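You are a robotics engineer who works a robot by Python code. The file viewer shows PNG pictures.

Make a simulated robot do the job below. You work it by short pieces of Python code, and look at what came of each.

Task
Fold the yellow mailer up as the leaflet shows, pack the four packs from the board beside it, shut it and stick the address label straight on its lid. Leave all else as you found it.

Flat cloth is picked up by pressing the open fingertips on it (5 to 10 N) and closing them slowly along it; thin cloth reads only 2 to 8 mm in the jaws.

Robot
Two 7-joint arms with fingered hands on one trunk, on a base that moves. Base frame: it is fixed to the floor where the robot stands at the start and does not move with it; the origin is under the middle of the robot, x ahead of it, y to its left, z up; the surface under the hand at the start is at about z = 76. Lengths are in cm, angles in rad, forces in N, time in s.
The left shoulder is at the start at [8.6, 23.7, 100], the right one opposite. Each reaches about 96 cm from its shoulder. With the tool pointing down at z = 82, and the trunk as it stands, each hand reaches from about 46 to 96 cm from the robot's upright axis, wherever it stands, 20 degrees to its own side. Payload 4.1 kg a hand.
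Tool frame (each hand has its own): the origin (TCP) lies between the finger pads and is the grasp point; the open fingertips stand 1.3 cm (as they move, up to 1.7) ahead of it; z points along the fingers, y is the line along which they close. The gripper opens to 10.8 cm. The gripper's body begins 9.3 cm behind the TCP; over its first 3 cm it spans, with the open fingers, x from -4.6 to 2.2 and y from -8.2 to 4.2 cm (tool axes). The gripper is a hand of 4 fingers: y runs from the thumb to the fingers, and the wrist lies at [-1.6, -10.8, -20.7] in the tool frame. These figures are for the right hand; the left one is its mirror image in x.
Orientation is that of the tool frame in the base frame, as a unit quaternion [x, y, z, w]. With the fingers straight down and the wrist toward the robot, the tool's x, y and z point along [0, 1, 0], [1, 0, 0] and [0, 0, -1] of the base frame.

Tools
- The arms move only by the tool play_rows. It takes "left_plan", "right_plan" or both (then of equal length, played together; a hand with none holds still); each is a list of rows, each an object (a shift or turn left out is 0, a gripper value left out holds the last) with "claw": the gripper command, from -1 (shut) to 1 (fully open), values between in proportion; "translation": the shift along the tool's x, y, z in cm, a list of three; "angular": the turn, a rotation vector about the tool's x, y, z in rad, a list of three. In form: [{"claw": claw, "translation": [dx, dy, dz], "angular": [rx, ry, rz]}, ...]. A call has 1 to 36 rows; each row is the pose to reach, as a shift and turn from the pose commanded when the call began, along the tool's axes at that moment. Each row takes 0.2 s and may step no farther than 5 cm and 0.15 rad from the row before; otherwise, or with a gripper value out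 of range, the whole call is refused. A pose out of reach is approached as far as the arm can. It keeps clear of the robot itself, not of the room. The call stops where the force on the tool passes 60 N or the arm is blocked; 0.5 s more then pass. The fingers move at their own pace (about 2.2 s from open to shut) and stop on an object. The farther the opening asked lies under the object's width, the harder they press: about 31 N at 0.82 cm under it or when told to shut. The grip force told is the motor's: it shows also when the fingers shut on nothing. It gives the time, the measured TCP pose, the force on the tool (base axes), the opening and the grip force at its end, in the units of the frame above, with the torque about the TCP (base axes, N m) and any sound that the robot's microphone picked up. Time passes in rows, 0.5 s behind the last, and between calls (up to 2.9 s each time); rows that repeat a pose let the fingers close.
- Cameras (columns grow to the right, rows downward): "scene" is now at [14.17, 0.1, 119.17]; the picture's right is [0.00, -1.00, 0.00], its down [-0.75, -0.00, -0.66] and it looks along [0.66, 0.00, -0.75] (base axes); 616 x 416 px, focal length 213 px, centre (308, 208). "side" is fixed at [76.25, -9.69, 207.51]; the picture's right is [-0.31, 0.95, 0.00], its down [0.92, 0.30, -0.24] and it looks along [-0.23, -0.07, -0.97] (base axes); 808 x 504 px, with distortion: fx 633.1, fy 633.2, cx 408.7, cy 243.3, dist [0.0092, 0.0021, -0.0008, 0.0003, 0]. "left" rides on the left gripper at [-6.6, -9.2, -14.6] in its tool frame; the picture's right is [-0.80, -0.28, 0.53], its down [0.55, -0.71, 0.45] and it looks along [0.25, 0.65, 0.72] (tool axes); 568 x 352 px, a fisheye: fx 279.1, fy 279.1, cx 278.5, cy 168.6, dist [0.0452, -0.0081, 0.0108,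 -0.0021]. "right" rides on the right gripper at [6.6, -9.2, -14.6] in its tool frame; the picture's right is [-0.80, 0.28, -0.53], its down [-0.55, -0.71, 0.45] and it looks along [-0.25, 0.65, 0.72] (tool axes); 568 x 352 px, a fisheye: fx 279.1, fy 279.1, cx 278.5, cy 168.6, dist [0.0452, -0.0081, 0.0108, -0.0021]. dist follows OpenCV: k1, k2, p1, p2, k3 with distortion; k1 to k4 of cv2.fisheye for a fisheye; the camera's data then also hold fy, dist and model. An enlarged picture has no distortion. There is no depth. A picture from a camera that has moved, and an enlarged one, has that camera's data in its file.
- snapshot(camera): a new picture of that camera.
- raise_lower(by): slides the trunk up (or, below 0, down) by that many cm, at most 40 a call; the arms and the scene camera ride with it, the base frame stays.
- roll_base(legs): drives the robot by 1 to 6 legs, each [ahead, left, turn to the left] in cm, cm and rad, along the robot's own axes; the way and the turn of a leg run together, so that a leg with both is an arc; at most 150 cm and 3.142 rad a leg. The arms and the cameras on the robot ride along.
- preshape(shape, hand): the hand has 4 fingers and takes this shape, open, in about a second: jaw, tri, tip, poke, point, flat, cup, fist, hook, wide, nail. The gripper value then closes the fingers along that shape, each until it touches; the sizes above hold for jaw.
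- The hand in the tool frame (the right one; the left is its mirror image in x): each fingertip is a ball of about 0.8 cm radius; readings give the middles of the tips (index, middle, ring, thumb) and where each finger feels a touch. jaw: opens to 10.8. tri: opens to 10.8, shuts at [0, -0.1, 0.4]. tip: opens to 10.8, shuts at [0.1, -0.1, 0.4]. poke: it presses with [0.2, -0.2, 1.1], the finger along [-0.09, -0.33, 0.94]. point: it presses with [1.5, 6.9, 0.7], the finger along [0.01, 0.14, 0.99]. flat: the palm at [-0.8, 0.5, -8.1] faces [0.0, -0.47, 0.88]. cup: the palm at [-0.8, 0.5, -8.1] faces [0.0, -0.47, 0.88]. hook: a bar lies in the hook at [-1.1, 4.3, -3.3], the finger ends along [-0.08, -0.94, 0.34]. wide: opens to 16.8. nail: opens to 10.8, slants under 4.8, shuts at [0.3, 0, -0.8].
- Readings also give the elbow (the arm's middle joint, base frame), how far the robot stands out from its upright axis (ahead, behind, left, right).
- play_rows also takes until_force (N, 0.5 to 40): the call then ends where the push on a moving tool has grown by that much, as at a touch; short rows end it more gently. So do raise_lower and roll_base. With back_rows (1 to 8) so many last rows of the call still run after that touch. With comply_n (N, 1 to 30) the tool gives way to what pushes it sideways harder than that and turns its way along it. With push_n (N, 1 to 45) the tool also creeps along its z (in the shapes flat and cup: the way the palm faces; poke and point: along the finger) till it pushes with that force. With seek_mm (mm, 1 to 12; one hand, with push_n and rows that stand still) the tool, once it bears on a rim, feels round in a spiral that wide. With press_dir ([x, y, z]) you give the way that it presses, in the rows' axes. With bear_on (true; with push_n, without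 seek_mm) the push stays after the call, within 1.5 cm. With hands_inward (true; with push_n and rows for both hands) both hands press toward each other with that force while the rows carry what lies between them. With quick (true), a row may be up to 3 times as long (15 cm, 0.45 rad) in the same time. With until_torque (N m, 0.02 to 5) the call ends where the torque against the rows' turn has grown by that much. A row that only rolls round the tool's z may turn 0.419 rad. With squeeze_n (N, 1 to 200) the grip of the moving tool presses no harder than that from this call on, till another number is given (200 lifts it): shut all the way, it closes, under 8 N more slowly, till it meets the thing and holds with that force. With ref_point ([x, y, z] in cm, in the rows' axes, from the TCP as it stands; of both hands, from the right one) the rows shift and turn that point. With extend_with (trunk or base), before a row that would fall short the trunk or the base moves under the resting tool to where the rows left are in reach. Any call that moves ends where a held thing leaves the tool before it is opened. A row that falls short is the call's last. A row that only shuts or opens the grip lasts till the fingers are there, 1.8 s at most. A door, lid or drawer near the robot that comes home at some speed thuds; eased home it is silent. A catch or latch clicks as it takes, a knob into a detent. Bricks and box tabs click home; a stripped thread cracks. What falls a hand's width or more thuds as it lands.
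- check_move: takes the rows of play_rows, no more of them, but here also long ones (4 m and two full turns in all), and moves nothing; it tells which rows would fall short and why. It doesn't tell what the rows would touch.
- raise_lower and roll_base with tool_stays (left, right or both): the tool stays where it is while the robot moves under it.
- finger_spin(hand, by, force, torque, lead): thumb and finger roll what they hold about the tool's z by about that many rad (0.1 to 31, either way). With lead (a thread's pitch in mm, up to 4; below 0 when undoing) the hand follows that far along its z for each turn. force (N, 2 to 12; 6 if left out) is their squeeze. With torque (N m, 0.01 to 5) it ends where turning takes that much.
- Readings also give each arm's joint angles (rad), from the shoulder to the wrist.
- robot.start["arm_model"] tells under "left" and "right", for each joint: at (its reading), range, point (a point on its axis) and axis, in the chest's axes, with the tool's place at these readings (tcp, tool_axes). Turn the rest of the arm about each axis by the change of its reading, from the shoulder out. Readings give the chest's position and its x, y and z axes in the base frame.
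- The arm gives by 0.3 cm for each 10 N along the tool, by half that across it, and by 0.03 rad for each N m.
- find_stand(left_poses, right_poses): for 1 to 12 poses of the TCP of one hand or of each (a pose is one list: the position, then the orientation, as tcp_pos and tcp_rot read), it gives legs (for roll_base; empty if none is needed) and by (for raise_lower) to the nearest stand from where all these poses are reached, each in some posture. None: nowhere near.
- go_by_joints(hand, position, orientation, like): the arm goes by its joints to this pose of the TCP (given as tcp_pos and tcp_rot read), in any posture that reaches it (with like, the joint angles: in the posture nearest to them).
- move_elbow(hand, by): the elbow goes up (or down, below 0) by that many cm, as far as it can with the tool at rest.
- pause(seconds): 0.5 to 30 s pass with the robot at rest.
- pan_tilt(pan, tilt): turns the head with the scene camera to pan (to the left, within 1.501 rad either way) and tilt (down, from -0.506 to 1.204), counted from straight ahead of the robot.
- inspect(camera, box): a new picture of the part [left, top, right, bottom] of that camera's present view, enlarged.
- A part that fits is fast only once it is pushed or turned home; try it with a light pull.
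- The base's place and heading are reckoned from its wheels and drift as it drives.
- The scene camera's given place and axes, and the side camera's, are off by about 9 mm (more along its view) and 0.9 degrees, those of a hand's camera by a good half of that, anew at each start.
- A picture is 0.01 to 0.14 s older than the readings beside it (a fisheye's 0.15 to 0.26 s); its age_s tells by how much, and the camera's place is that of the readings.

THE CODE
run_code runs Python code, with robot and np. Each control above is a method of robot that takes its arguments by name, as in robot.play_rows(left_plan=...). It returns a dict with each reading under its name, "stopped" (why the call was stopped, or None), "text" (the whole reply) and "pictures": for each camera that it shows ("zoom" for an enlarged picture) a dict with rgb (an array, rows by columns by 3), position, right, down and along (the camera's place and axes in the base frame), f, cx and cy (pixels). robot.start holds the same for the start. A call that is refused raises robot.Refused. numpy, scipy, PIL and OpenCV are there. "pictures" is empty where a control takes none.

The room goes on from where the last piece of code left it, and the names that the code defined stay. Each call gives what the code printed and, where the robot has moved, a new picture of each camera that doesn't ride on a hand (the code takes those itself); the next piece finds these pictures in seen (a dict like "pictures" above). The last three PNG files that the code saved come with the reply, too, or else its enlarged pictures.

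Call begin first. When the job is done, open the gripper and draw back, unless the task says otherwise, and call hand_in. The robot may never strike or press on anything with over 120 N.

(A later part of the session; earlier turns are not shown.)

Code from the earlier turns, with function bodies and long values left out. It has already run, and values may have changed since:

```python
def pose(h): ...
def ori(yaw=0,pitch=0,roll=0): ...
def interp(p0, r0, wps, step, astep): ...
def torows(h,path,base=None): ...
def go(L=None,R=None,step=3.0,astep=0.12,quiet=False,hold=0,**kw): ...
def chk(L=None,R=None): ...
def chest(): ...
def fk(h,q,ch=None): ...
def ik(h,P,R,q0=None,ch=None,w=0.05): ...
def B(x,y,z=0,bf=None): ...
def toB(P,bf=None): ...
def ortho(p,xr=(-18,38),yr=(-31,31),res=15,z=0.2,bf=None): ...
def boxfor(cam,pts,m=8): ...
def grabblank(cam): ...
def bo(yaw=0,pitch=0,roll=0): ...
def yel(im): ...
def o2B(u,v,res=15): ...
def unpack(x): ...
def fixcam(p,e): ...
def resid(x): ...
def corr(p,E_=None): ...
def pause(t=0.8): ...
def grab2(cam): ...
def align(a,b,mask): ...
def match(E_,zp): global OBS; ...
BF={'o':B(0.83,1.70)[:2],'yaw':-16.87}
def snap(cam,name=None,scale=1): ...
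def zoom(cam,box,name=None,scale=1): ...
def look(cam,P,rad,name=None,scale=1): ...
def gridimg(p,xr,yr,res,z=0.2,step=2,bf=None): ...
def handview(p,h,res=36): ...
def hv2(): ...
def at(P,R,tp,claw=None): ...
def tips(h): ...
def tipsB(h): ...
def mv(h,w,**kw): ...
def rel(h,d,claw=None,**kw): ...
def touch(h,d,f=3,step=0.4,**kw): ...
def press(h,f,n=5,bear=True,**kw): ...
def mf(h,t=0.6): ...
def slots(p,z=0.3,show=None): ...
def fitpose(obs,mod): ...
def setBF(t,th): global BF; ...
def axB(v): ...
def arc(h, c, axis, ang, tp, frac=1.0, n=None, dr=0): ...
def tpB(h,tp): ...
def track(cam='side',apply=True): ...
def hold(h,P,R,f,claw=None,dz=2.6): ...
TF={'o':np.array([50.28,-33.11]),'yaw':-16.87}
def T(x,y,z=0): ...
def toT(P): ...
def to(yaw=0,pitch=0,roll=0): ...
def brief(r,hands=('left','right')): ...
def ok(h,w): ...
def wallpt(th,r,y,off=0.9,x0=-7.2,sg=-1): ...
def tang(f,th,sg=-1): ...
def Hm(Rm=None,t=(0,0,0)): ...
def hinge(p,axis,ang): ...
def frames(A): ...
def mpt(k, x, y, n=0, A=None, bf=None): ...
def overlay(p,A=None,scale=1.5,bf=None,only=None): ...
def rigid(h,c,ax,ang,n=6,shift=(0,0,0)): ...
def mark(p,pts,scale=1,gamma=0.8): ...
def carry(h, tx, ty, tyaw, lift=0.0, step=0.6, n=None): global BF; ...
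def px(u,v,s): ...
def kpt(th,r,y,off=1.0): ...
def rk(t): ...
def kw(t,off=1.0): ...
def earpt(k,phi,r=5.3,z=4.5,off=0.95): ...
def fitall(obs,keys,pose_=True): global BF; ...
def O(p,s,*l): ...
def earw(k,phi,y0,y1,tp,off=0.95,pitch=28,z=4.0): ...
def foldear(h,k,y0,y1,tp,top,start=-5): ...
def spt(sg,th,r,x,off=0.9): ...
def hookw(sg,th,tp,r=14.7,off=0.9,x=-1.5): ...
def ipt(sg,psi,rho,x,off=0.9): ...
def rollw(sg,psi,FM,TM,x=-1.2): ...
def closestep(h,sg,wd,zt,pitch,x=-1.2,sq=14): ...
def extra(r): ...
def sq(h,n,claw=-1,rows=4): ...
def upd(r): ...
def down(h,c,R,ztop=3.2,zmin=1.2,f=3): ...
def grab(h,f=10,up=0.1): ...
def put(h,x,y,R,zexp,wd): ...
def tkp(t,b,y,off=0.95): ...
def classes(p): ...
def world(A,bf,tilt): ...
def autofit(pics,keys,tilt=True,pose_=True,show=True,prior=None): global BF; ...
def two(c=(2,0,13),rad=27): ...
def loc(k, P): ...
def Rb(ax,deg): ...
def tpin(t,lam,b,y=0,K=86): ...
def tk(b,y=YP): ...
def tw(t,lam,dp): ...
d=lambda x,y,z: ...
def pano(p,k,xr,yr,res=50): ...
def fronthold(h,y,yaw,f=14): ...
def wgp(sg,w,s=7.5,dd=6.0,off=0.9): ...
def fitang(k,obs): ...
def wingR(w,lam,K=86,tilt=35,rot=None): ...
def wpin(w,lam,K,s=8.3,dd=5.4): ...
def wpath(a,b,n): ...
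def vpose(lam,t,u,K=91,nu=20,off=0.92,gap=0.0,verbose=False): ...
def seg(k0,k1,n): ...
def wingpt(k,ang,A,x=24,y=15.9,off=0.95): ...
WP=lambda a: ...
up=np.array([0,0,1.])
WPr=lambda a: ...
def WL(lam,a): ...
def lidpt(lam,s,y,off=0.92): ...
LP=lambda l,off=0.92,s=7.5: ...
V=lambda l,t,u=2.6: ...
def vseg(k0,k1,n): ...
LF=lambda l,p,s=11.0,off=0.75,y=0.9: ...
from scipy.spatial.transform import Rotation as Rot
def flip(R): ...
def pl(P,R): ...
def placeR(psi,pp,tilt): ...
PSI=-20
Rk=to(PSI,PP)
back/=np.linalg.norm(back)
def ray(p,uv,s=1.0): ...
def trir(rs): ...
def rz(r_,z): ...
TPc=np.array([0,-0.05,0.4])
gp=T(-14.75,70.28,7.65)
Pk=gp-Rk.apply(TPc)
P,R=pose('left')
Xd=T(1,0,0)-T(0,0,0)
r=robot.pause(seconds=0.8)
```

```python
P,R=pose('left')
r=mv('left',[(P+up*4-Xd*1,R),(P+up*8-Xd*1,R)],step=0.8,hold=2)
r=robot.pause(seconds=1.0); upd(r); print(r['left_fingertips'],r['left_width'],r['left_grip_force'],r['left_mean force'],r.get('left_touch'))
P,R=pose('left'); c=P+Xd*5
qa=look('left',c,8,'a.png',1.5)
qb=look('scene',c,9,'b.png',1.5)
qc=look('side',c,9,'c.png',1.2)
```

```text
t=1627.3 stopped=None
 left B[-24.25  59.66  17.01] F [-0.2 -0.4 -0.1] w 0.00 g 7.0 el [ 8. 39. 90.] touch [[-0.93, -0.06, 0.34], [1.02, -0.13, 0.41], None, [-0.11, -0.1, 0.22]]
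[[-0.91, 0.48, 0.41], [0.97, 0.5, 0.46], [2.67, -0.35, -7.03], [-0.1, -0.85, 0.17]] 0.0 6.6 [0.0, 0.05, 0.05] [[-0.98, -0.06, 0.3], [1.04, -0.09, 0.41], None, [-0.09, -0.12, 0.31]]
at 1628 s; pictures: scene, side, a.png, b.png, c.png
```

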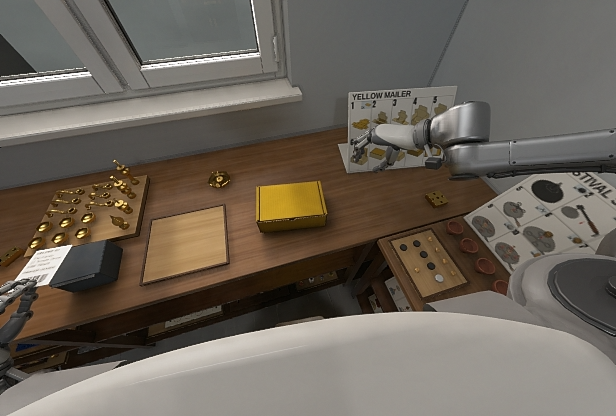

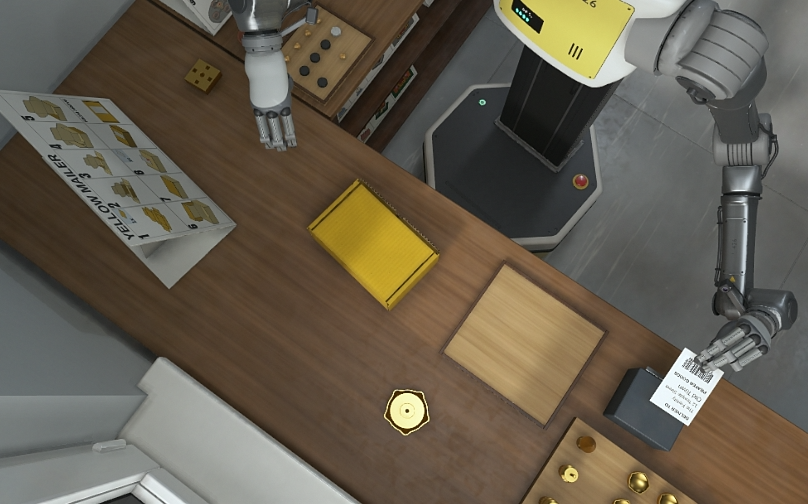

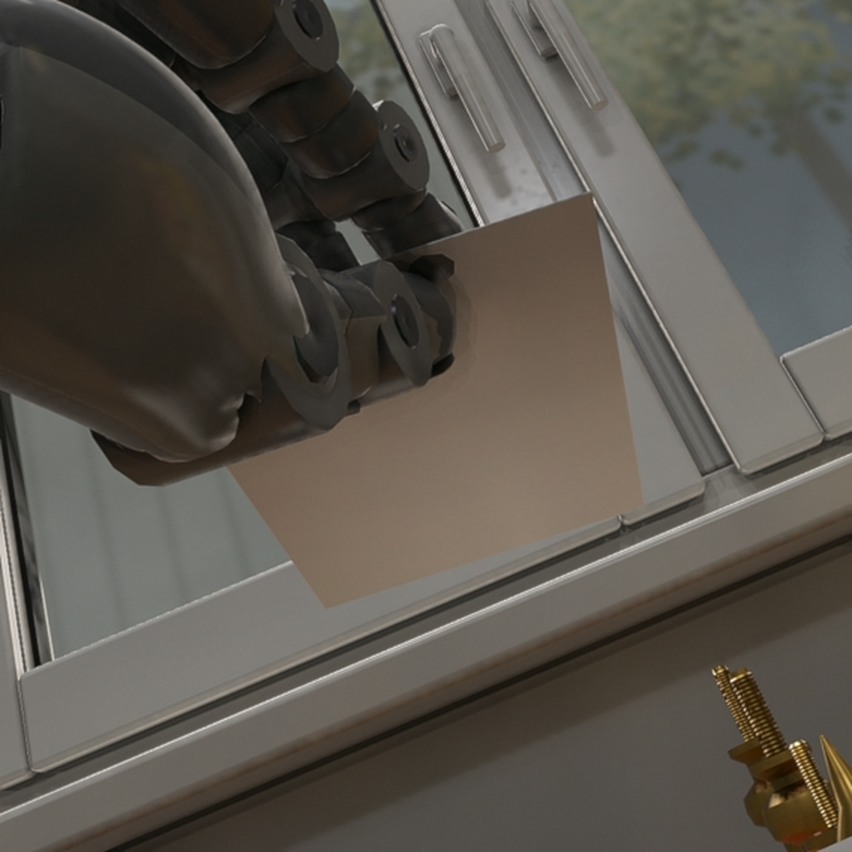

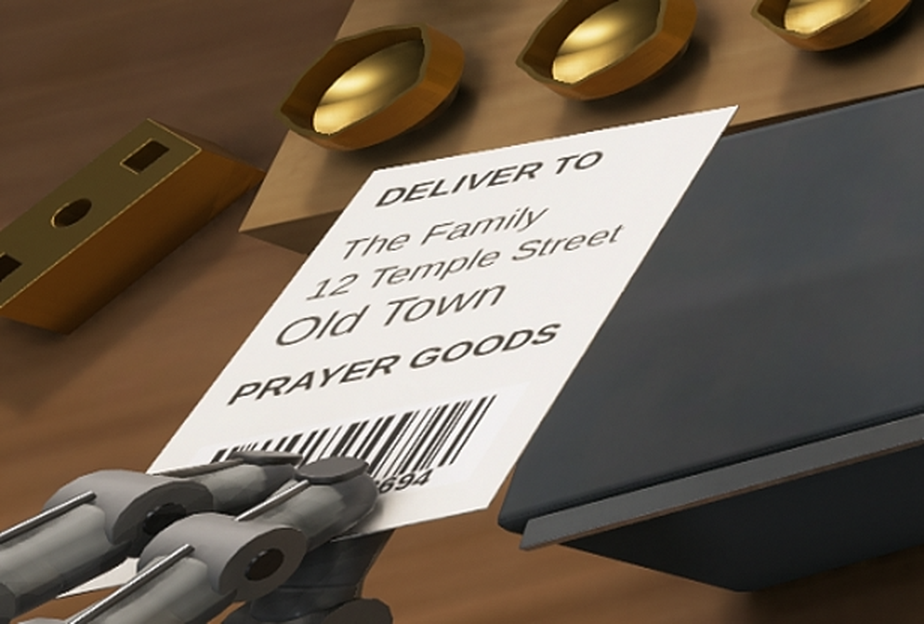

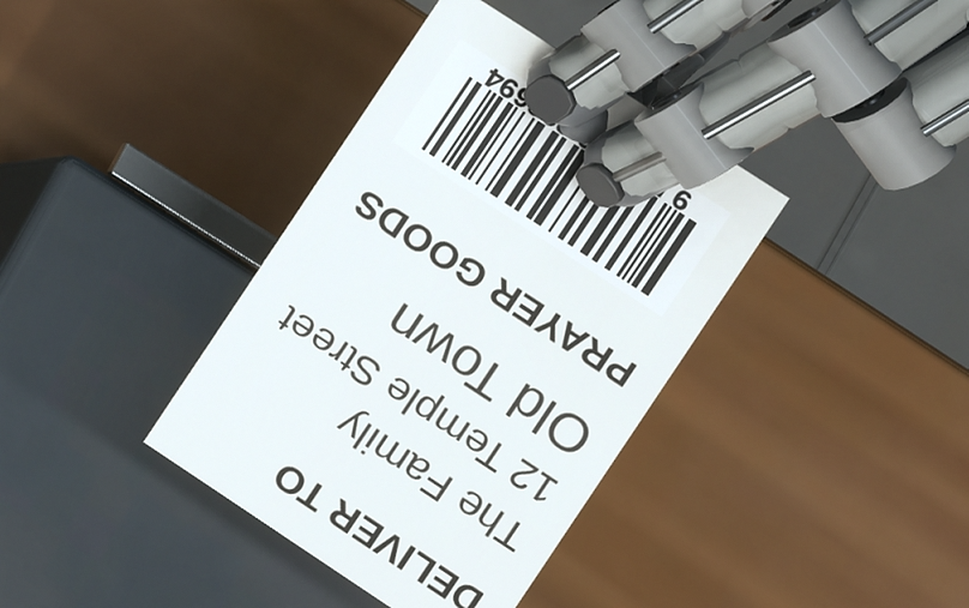

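```python
from scipy.optimize import least_squares
LW,LL=7.6,11.4
LC={'nr':(-LL/2,-LW/2),'nl':(-LL/2,LW/2),'fr':(LL/2,-LW/2),'fl':(LL/2,LW/2)}
def pj(p,X,s):
    v=X-np.array(p['position']); z=v@np.array(p['along'])
    return np.array([(p['cx']+p['f']*(v@np.array(p['right']))/z+0.5)*s-0.5,(p['cy']+p['f']*(v@np.array(p['down']))/z+0.5)*s-0.5]), z
def fitlabel(obs,c0,R0,free=True):
    # obs: list of (pic,scale,{corner:uv}); pictures after the first get a free small shift
    n=len(obs)
    def f(x):
        c=c0+x[:3];Rl=R0*Rot.from_rotvec(x[3:6]);e=[]
        for i,(p,s,cs) in enumerate(obs):
            sh=x[6+2*i:8+2*i]
            for k,uv in cs.items():
                q,z=pj(p,c+Rl.apply([*LC[k],0]),s)
                e+=list((q-np.array(uv))*z/(p['f']*s)-sh)
            e+=list(sh*(0.25 if i else 1.0))
        return np.array(e)
    s_=least_squares(f,np.zeros(6+2*n))
    print('res',np.abs(s_.fun).max().round(3),'shifts',s_.x[6:].round(2))
    return c0+s_.x[:3],R0*Rot.from_rotvec(s_.x[3:6])
RT=Rot.from_euler('z',TF['yaw'],degrees=True)
P,R=pose('left')
cL,RL_=fitlabel([(qa,1.5,{'nr':(592,192),'fr':(644,503),'fl':(327,607)}),(qb,1.5,{'nr':(490,507),'fr':(739,105),'fl':(373,171),'nl':(62,594)}),(qc,1.2,{'nl':(790,201),'fr':(143,441)})],P+Xd*5,RT)
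print(toT(cL),(RT.inv()*RL_).as_euler('ZYX',degrees=True))
LAB_c=R.inv().apply(cL-P); LAB_R=R.inv()*RL_
print(LAB_c,[ (RL_.inv().apply(t-cL)).round(2) for t in tips('left')])
def labpose(cx,cy,tilt,h,yaw=0):
    # far edge centre at B(cx+LL/2,cy,h); label sloping down toward the far edge
    RB=Rot.from_euler('z',BF['yaw']+yaw,degrees=True)
    Rl=RB*Rot.from_euler('y',tilt,degrees=True)
    far=B(cx+LL/2,cy,h); c=far-Rl.apply([LL/2,0,0])
    Rh=Rl*LAB_R.inv(); return (c-Rh.apply(LAB_c),Rh)
pp=labpose(0,-1.9,26,8.2); print(toB(pp[0]), pp[1].apply([0,0,1]))
route=[(T(-14,65,21),to(PSI-10,68)),(T(-7,40,23),to(PSI-25,58)),(labpose(0,4,26,15)),labpose(0,-1.9,26,11)]
print(ok('left',route+[pp]))
```

```text
res 0.121 shifts [ 0.02  0.05 -0.22 -0.14 -0.25 -0.21]
[-11.83  70.51  16.16] [ 0.7  11.36  4.34]
[ 1.74 -0.43  4.89] [array([-5.2 , -0.9 ,  0.34]), array([-4.5 ,  0.84,  0.37]), array([-10.78,   4.98,  -1.41]), array([-4.98, -0.12, -1.01])]
[-4.19 -1.83 12.81] [ 0.65 -0.7  -0.3 ]
True
at 1628 s; pictures: scene, side
```

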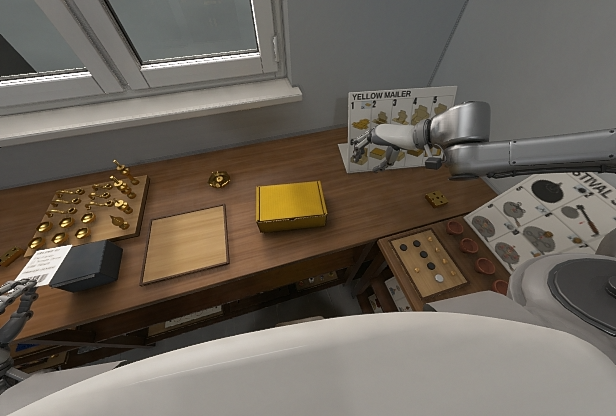

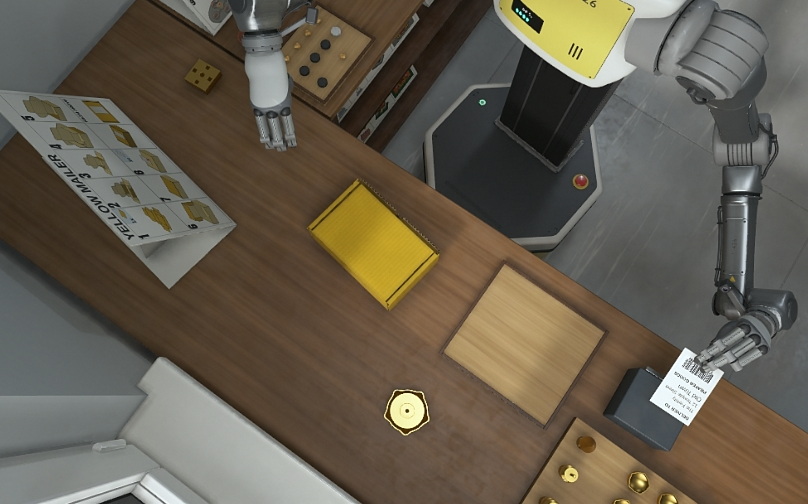

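```python
route=[(T(-14,65,21),to(PSI-10,68)),(T(-7,40,23),to(PSI-25,58)),(labpose(0,4,24,15)),labpose(0,-1.9,24,10.5)]
print(ok('left',route+[labpose(0,-1.9,23,8.2)]))
r=mv('left',route,step=2.2,astep=0.08,hold=2)
r=robot.pause(seconds=1.0); upd(r); print(r['left_fingertips'],r['left_width'],r['left_grip_force'],r['left_mean force'],r.get('left_touch'),r['left_joint angles'],r['left_elbow'])
qa=look('left',B(0,-1.9,11),9,'a.png',1.5)
qb=look('scene',B(0,0,9),15,'b.png',1.7)
qc=look('side',B(0,0,9),17,'c.png',1.4)
```

```text
True
t=1638.0 stopped=None
 left B[-4.5  -1.7  14.91] F [ 0.6  0.5 -0.2] w 0.00 g 6.9 el [22. 26. 85.] touch [[-0.9, -0.03, 0.43], [0.86, -0.1, 0.24], None, [-0.11, -0.11, 0.29]]
[[-0.91, 0.48, 0.41], [1.0, 0.42, 0.44], [2.67, -0.35, -7.03], [-0.07, -0.69, 0.18]] 0.0 7.1 [0.13, 0.03, 0.09] [[-0.91, 0.04, 0.35], [0.92, -0.14, 0.32], None, [-0.12, -0.08, 0.29]] [0.038, 0.302, -0.923, 2.114, 1.581, 0.661, -1.457] [22.39, 25.99, 84.9]
at 1639 s; pictures: scene, side, a.png, b.png, c.png
```

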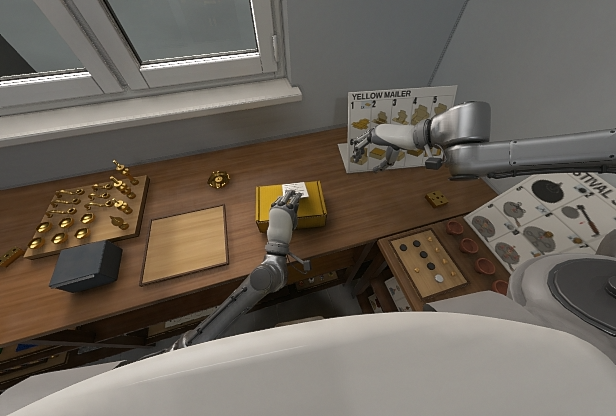

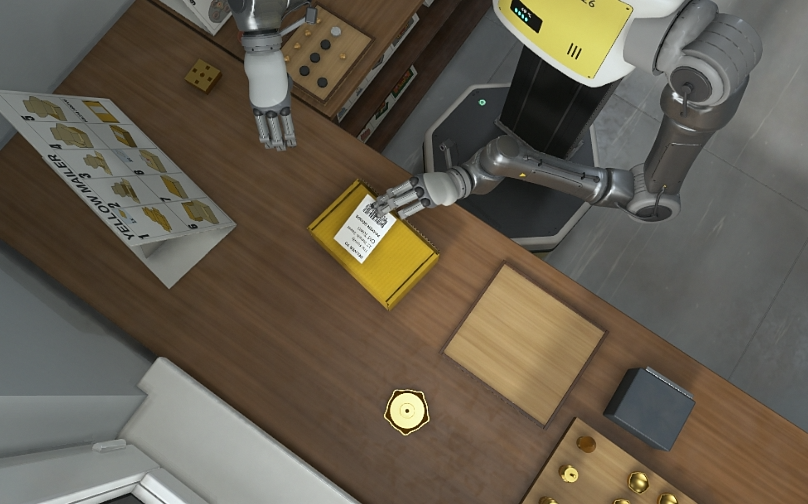

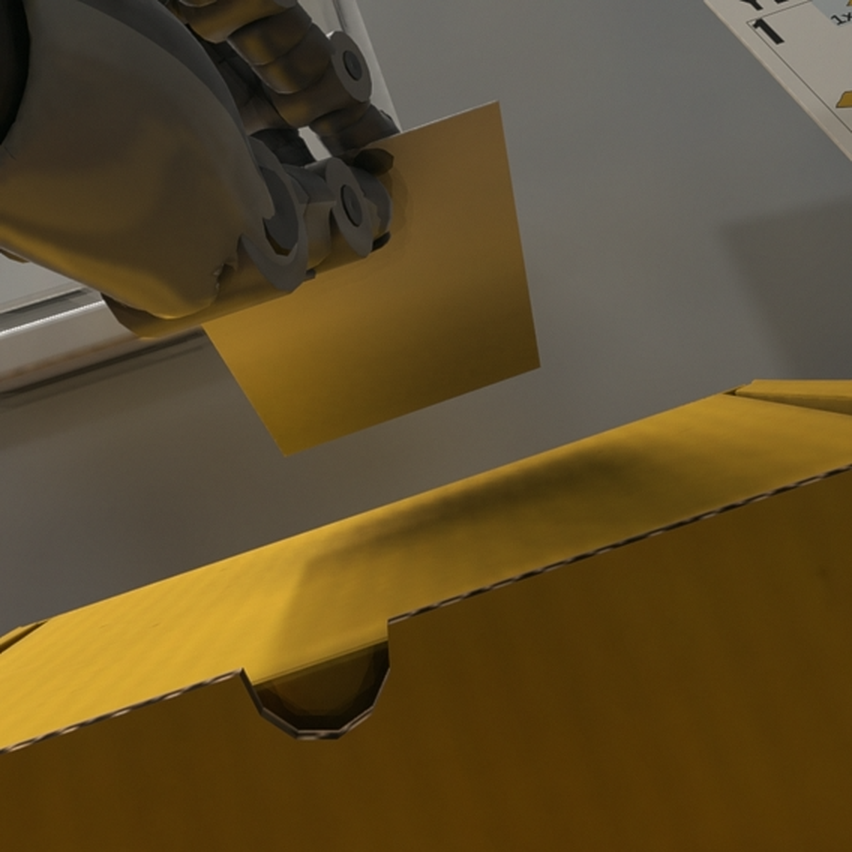

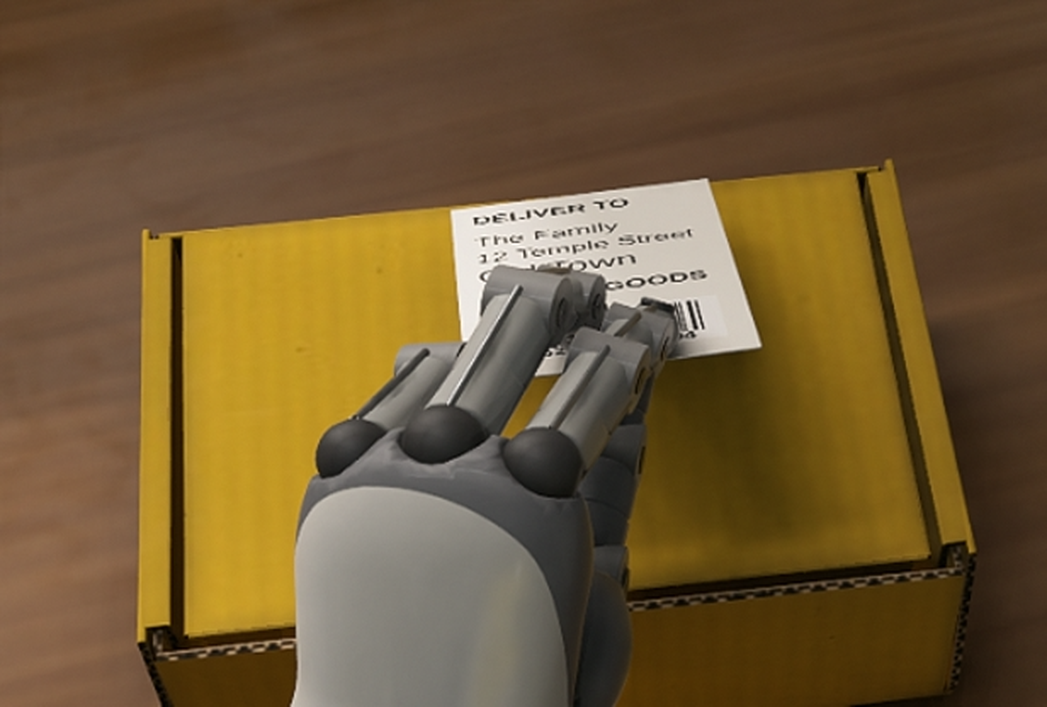

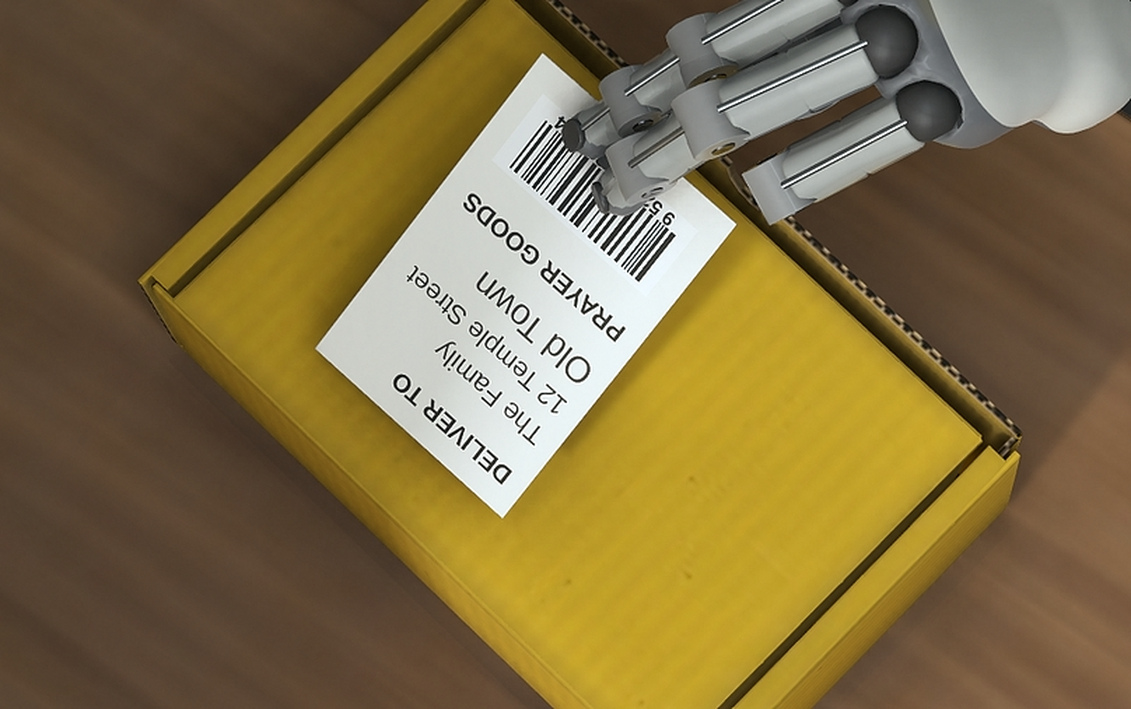

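```python
LIDC={'bl':(7.0,10.35,8.2),'br':(7.0,-10.35,8.2),'fl':(-7.05,10.35,7.85),'fr':(-7.05,-10.35,7.85)}
def joint(obs,c0,R0):
    n=len(obs)
    def f(x):
        c=c0+x[:3];Rl=R0*Rot.from_rotvec(x[3:6]);e=[]
        Rz=Rot.from_euler('z',x[6]); o=B(0,0,0)+np.array([x[7],x[8],0])
        for i,(p,s,cs,ls) in enumerate(obs):
            sh=x[9+2*i:11+2*i]
            for k,uv in cs.items():
                q,z=pj(p,c+Rl.apply([*LC[k],0]),s); e+=list((q-np.array(uv))*z/(p['f']*s)-sh)
            for k,uv in ls.items():
                q,z=pj(p,o+Rz.apply(B(*LIDC[k])-B(0,0,0)),s); e+=list((q-np.array(uv))*z/(p['f']*s)-sh)
            e+=list(sh*0.2)
        return np.array(e)
    s_=least_squares(f,np.zeros(9+2*n)); x=s_.x
    print('res',np.abs(s_.fun).max().round(3),'rms',np.sqrt((s_.fun**2).mean()).round(3),'box',np.degrees(x[6]).round(2),x[7:9].round(2),'shifts',x[9:].round(2))
    return c0+x[:3],R0*Rot.from_rotvec(x[3:6]),x[6],x[7:9]
P,R=pose('left')
c0=P+R.apply(LAB_c);R0=R*LAB_R
cL,RL_,dy,do=joint([(qa,1.5,{'nr':(499,101),'fr':(541,367),'fl':(285,456)},{'br':(727,392),'bl':(47,620)}),
 (qb,1.7,{'nr':(762,347),'fr':(707,179),'fl':(451,210)},{'bl':(183,236),'br':(856,172),'fr':(930,556),'fl':(186,635)}),
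 (qc,1.4,{'nr':(543,53),'nl':(736,224),'fr':(316,348),'fl':(503,517)},{'br':(172,297),'fl':(981,436)})],c0,R0)
BF={'o':BF['o']+do,'yaw':BF['yaw']+np.degrees(dy)}
RB=Rot.from_euler('z',BF['yaw'],degrees=True)
print(toB(cL),(RB.inv()*RL_).as_euler('ZYX',degrees=True),{k:toB(cL+RL_.apply([*v,0])).round(2) for k,v in LC.items()})
LAB_c=R.inv().apply(cL-P); LAB_R=R.inv()*RL_
print(LAB_c,[ (RL_.inv().apply(t-cL)).round(2) for t in tips('left')], B(0,0,0), BF)
```

```text
res 0.11 rms 0.042 box 0.53 [-0.07  0.01] shifts [ 0.03 -0.2   0.   -0.05 -0.02 -0.09]
[ 0.06 -1.81 12.89] [ 1.43 26.19 -0.38] {'nr': array([-4.94, -5.73, 15.43]), 'nl': array([-5.16,  1.87, 15.39]), 'fr': array([ 5.28, -5.48, 10.4 ]), 'fl': array([ 5.07,  2.12, 10.36])}
[ 1.58 -0.6   4.66] [array([-4.98, -0.7 ,  0.32]), array([-4.23,  1.06,  0.34]), array([-10.32,   5.39,  -1.51]), array([-4.7 ,  0.14, -0.84])] [ 49.9  -24.91  76.  ] {'o': array([ 49.9 , -24.91]), 'yaw': np.float64(-25.62523132794691)}
at 1639 s; pictures: none, as the robot has not moved
```

```python
w=[labpose(0.1,-1.9,23,9.3),labpose(0.1,-1.9,22.5,8.25)]
print(ok('left',w))
r=mv('left',w,step=0.4,astep=0.03,until_force=2.5,hold=2)
r=robot.pause(seconds=1.0); upd(r); print(r['left_fingertips'],r['left_mean force'],r.get('left_touch'),r['left_elbow'])
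qa=look('left',B(0,-1.9,10),9,'a.png',1.5)
qb=look('scene',B(0,0,9),15,'b.png',1.7)
qc=look('side',B(0,0,9),17,'c.png',1.4)
```

```text
True
t=1641.5 stopped=None
 left B[-4.   -1.74 12.27] F [ 0.7 -0.6  0.5] w 0.00 g 6.7 el [24. 26. 85.] touch [[-0.9, 0.04, 0.33], [0.94, -0.1, 0.37], None, [-0.1, -0.08, 0.32]]
[[-0.91, 0.48, 0.41], [1.0, 0.42, 0.44], [2.67, -0.35, -7.03], [-0.15, -0.71, 0.3]] [0.0, 0.06, -0.28] [[-0.95, 0.02, 0.38], [0.94, -0.15, 0.39], None, [-0.06, -0.16, 0.4]] [23.98, 25.98, 85.19]
at 1643 s; pictures: scene, side, a.png, b.png, c.png
```

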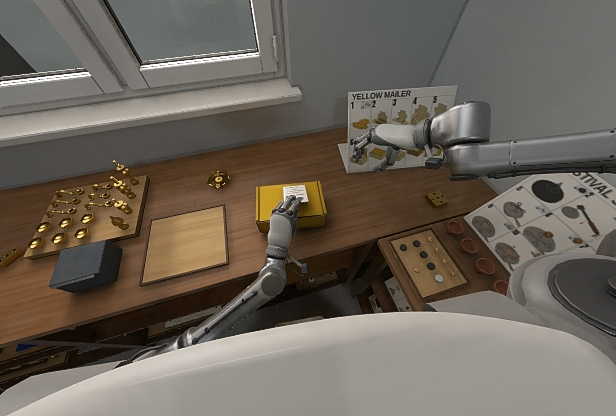

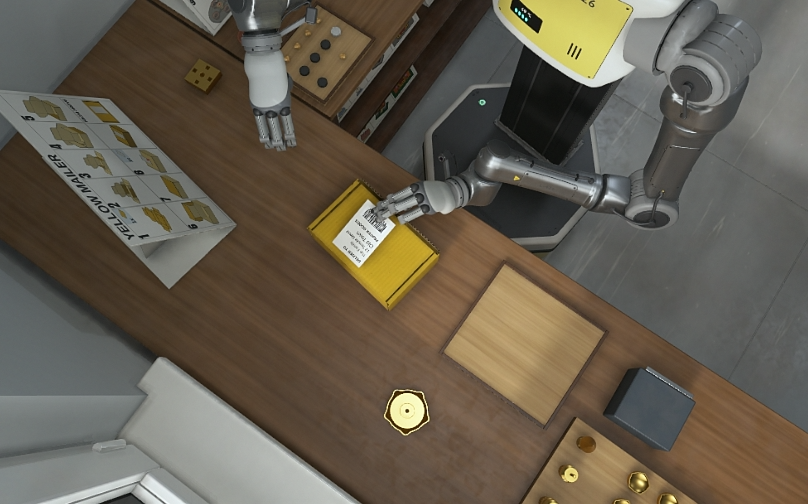

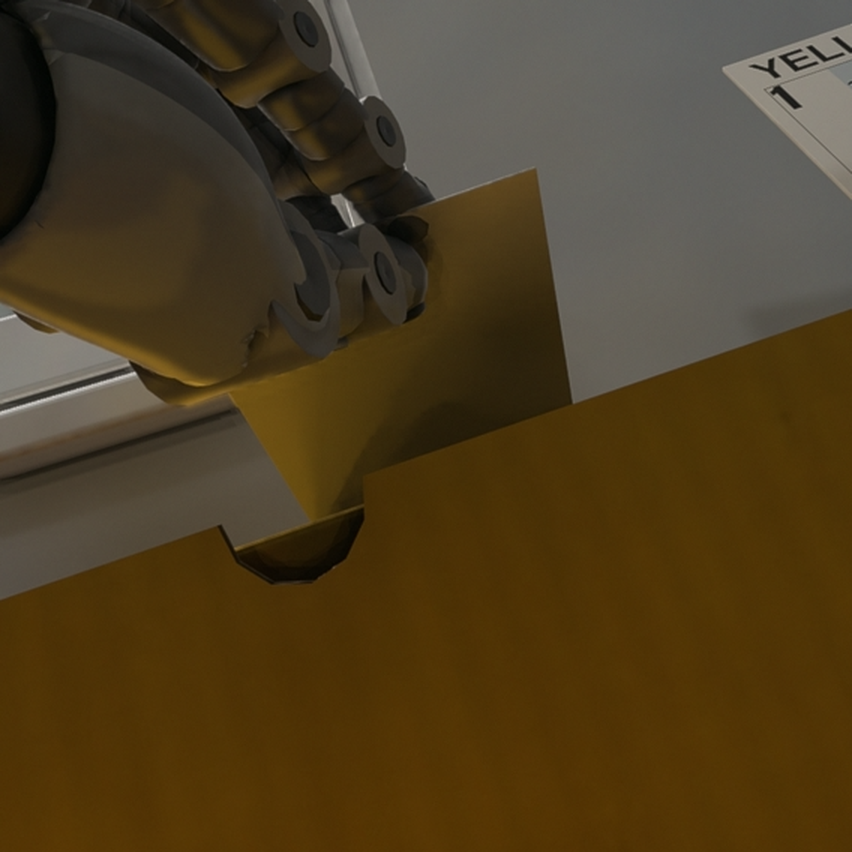

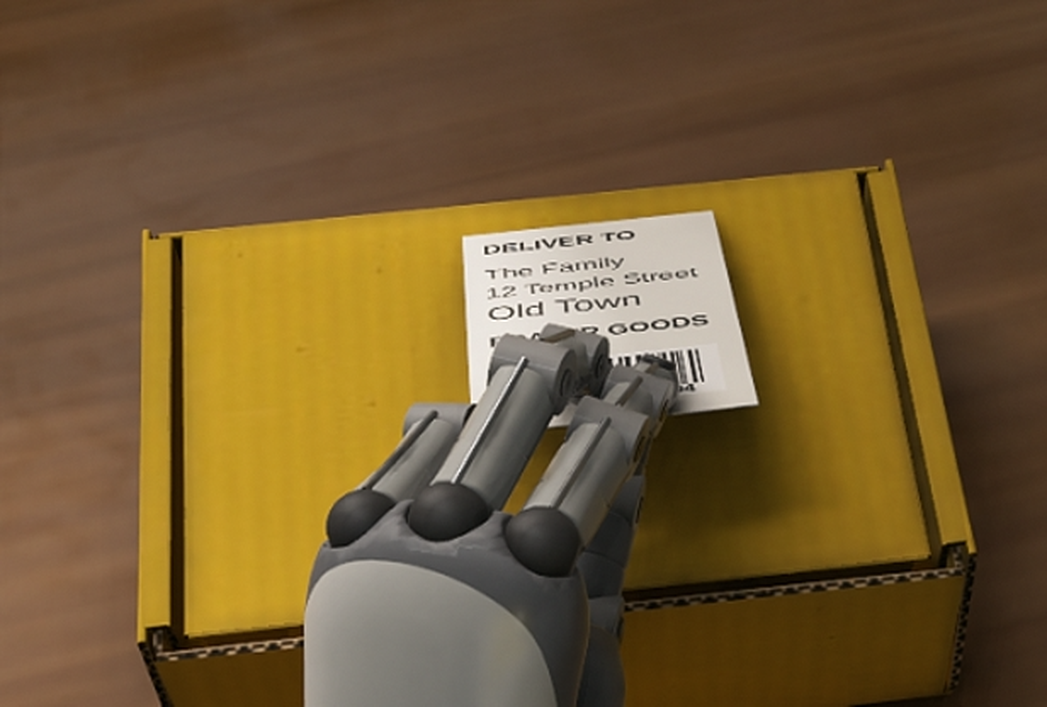

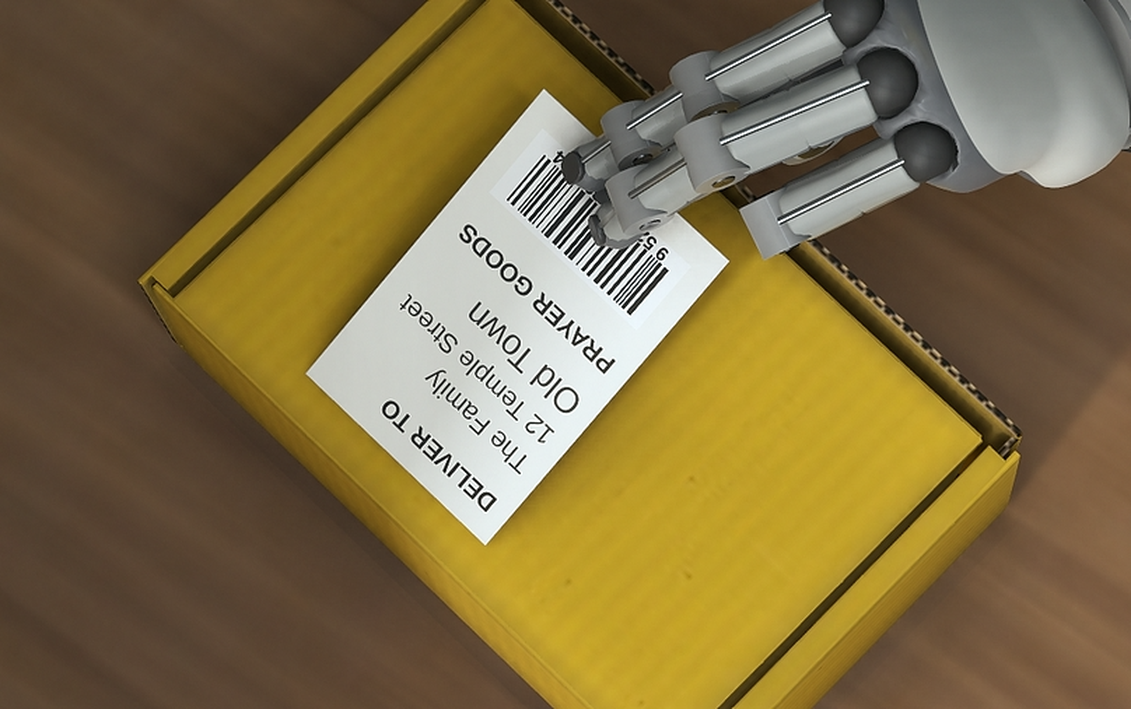

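```python
P,R=pose('left')
c0=P+R.apply(LAB_c);R0=R*LAB_R
cL,RL_,dy,do=joint([(qb,1.7,{'nr':(758,404),'fr':(712,211),'fl':(462,237)},{'bl':(183,236),'br':(856,172),'fr':(930,556),'fl':(186,635)}),
 (qc,1.4,{'nr':(544,88),'nl':(729,261),'fr':(306,374),'fl':(486,545)},{'br':(172,297),'fl':(981,436)})],c0,R0)
print(toB(cL),(RB.inv()*RL_).as_euler('ZYX',degrees=True),{k:toB(cL+RL_.apply([*v,0])).round(2) for k,v in LC.items()})
print('pred',{k:toB(c0+R0.apply([*v,0])).round(2) for k,v in LC.items()})
# thumb underside from the hand camera: rays of silhouette points, met with the plane tool x = 0.5
for uv in [(180,405),(322,357),(400,322),(415,320)]:
    o,dd=ray(qa,uv,1.5); ot=R.inv().apply(o-P); dt=R.inv().apply(dd)
    for xx in (0.0,1.0):
        q=ot+dt*(xx-ot[0])/dt[0]; print(uv,xx,q.round(1),toB(P+R.apply(q)).round(1))
```

```text
res 0.086 rms 0.038 box -0.02 [ 0.31 -0.16] shifts [-0.01 -0.33 -0.27  0.12]
[ 0.87 -1.88 10.5 ] [ 0.04 22.43 -0.65] {'nr': array([-4.38, -5.68, 12.71]), 'nl': array([-4.42,  1.92, 12.63]), 'fr': array([ 6.16, -5.67,  8.36]), 'fl': array([6.12, 1.93, 8.28])}
pred {'nr': array([-4.63, -5.83, 12.74]), 'nl': array([-4.63,  1.77, 12.72]), 'fr': array([ 5.9 , -5.85,  8.37]), 'fl': array([5.9 , 1.75, 8.35])}
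(180, 405) 0.0 [ 0.  -4.6 -6.4] [-10.8   0.5   9.1]
(180, 405) 1.0 [ 1.  -3.9 -5.1] [-9.1  1.   9.4]
(322, 357) 0.0 [ 0.  -3.  -2.5] [-7.  -0.9  9.9]
(322, 357) 1.0 [ 1.  -2.  -0.7] [-4.7 -0.6 10.3]
(400, 322) 0.0 [-0.  -1.3  1. ] [-3.4 -2.2 10.8]
(400, 322) 1.0 [ 1.  -0.1  3.4] [-0.6 -2.1 11.3]
(415, 320) 0.0 [-0.  -1.1  1.8] [-2.6 -2.5 10.9]
(415, 320) 1.0 [1.  0.2 4.3] [ 0.3 -2.4 11.5]
at 1643 s; pictures: none, as the robot has not moved
```

```python
w=[labpose(0.0,-1.9,20,8.15),labpose(0.0,-1.9,17.5,8.05)]
print(ok('left',w))
r=mv('left',w,step=0.25,astep=0.02,until_force=2.5,hold=2)
print(r['left_elbow'])
pause(0.6)
look('scene',B(0,0,9),15,'a.png',1.5)
P,R=w[-1]
r=mv('left',[(P,R,1.0/5.4-1)],hold=3)
r=robot.pause(seconds=0.8); upd(r); print(r['left_fingertips'],r['left_mean force'],r.get('left_touch'))
qa=look('left',B(0,-1.9,10),9,'b.png',1.5)
qc=look('side',B(0,0,9),17,'c.png',1.4)
```

```text
True
t=1644.8 stopped=None
 left B[-4.68 -1.68 11.07] F [ 0.1 -1.1  0.8] w 0.00 g 7.3 el [25. 26. 85.] touch [[-0.85, 0.0, 0.43], [0.89, -0.07, 0.41], None, [-0.13, -0.02, 0.34]]
[25.3, 25.93, 85.05]
t=1646.8 stopped=None
 left B[-4.4  -1.54 11.1 ] F [ 0.4 -0.2  1.3] w 0.90 g 0.1 el [26. 26. 85.] touch [None, None, None, [-0.4, -3.62, -2.8]]
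[[-0.85, 1.39, 0.49], [0.88, 1.26, 0.52], [2.75, -0.71, -5.95], [0.0, -1.25, 0.23]] [0.42, 0.37, 1.66] [None, None, None, [-0.28, -3.63, -2.76]]
at 1648 s; pictures: scene, side, a.png, b.png, c.png
```

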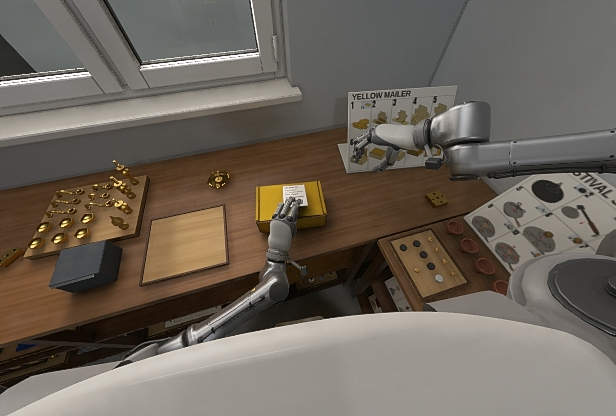

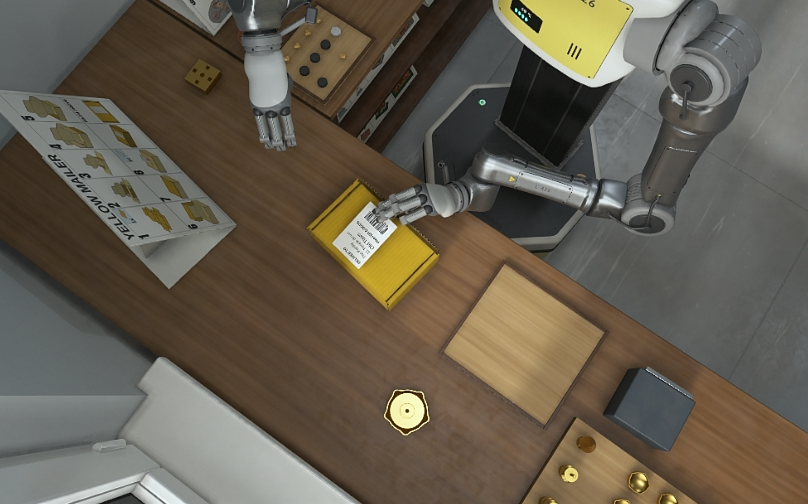

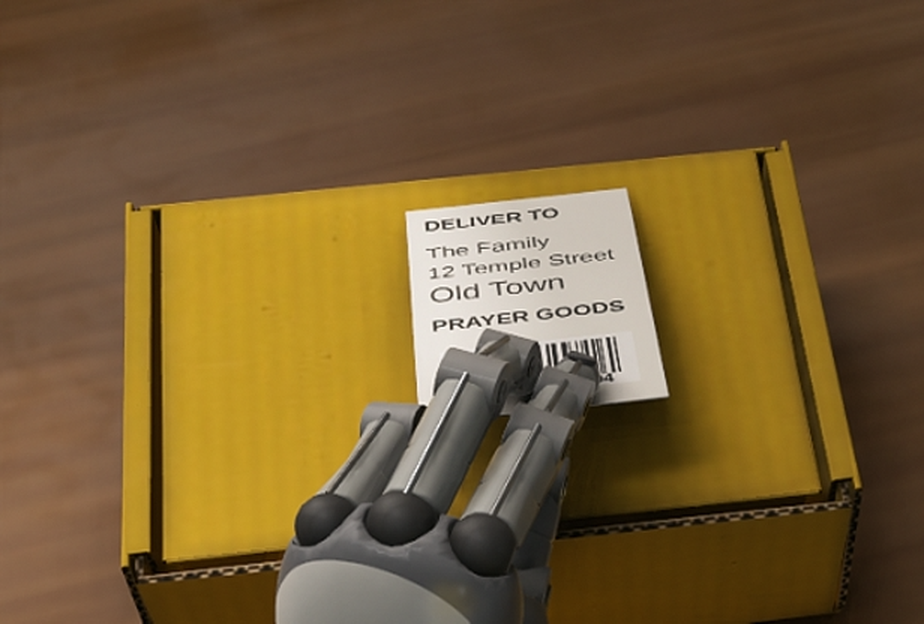

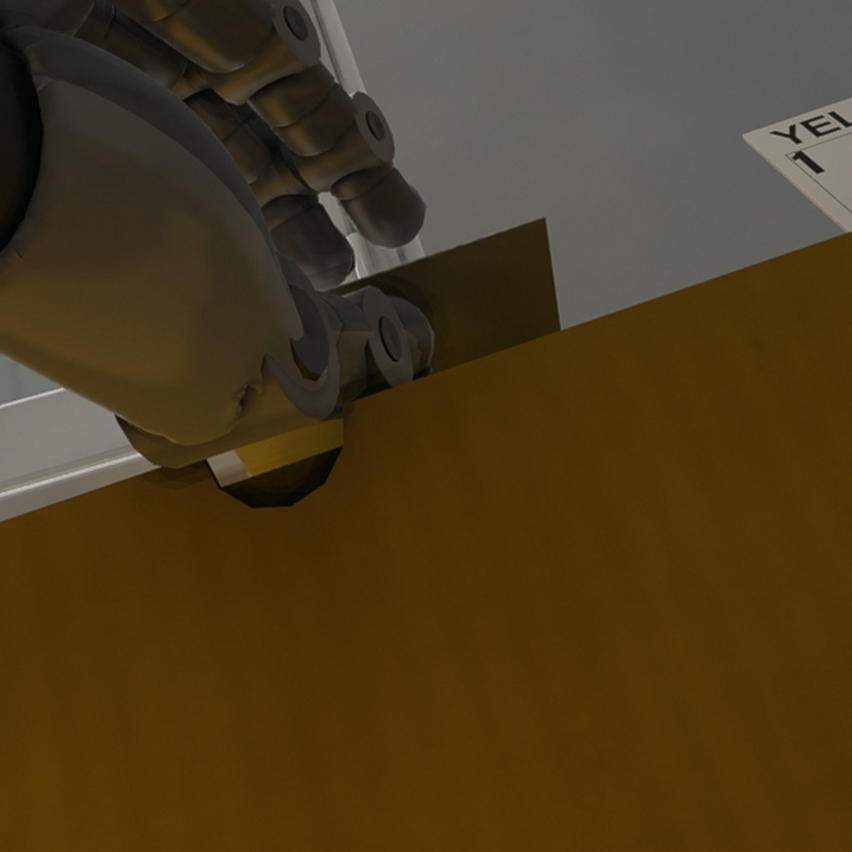

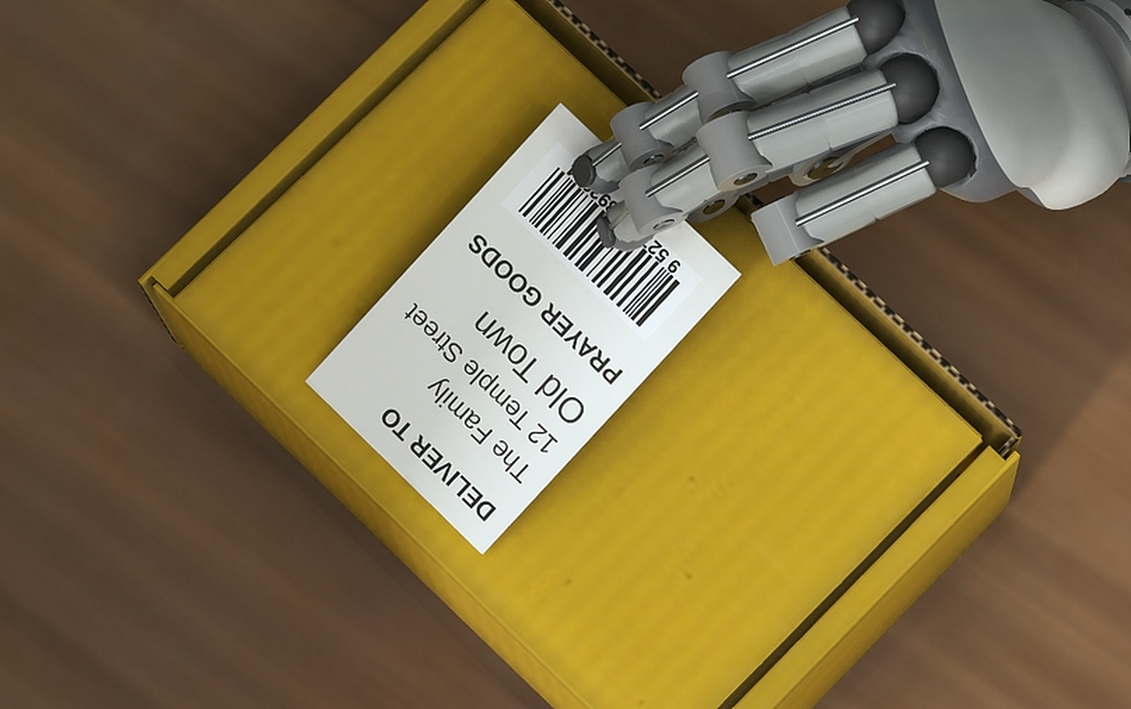

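```python
P,R=pose('left')
w=[(P+up*0.3,R),(P+up*0.35+d(-3.2,0,0),R),(P+up*2+d(-5,1,0),R)]
print(ok('left',w))
r=mv('left',w[:1],step=0.3)
print(mf('left'))
r=mv('left',w[1:2],step=1.7)
r=robot.pause(seconds=1.0); upd(r)
qb=look('scene',B(0,0,9),15,'b.png',1.7)
qc=look('side',B(0,0,9),17,'c.png',1.4)
```

```text
True
t=1648.2 stopped=None
 left B[-4.37 -1.72 11.2 ] F [ 0.2 -0.4 -0.8] w 0.85 g 0.1 el [25. 26. 85.]
[ 0.18  0.02 -0.27]
t=1649.6 stopped=None
 left B[-7.59 -1.49 11.57] F [-0.6 -0.4 -0.1] w 0.90 g 0.0 el [24. 28. 85.]
at 1651 s; pictures: scene, side, b.png, c.png
```

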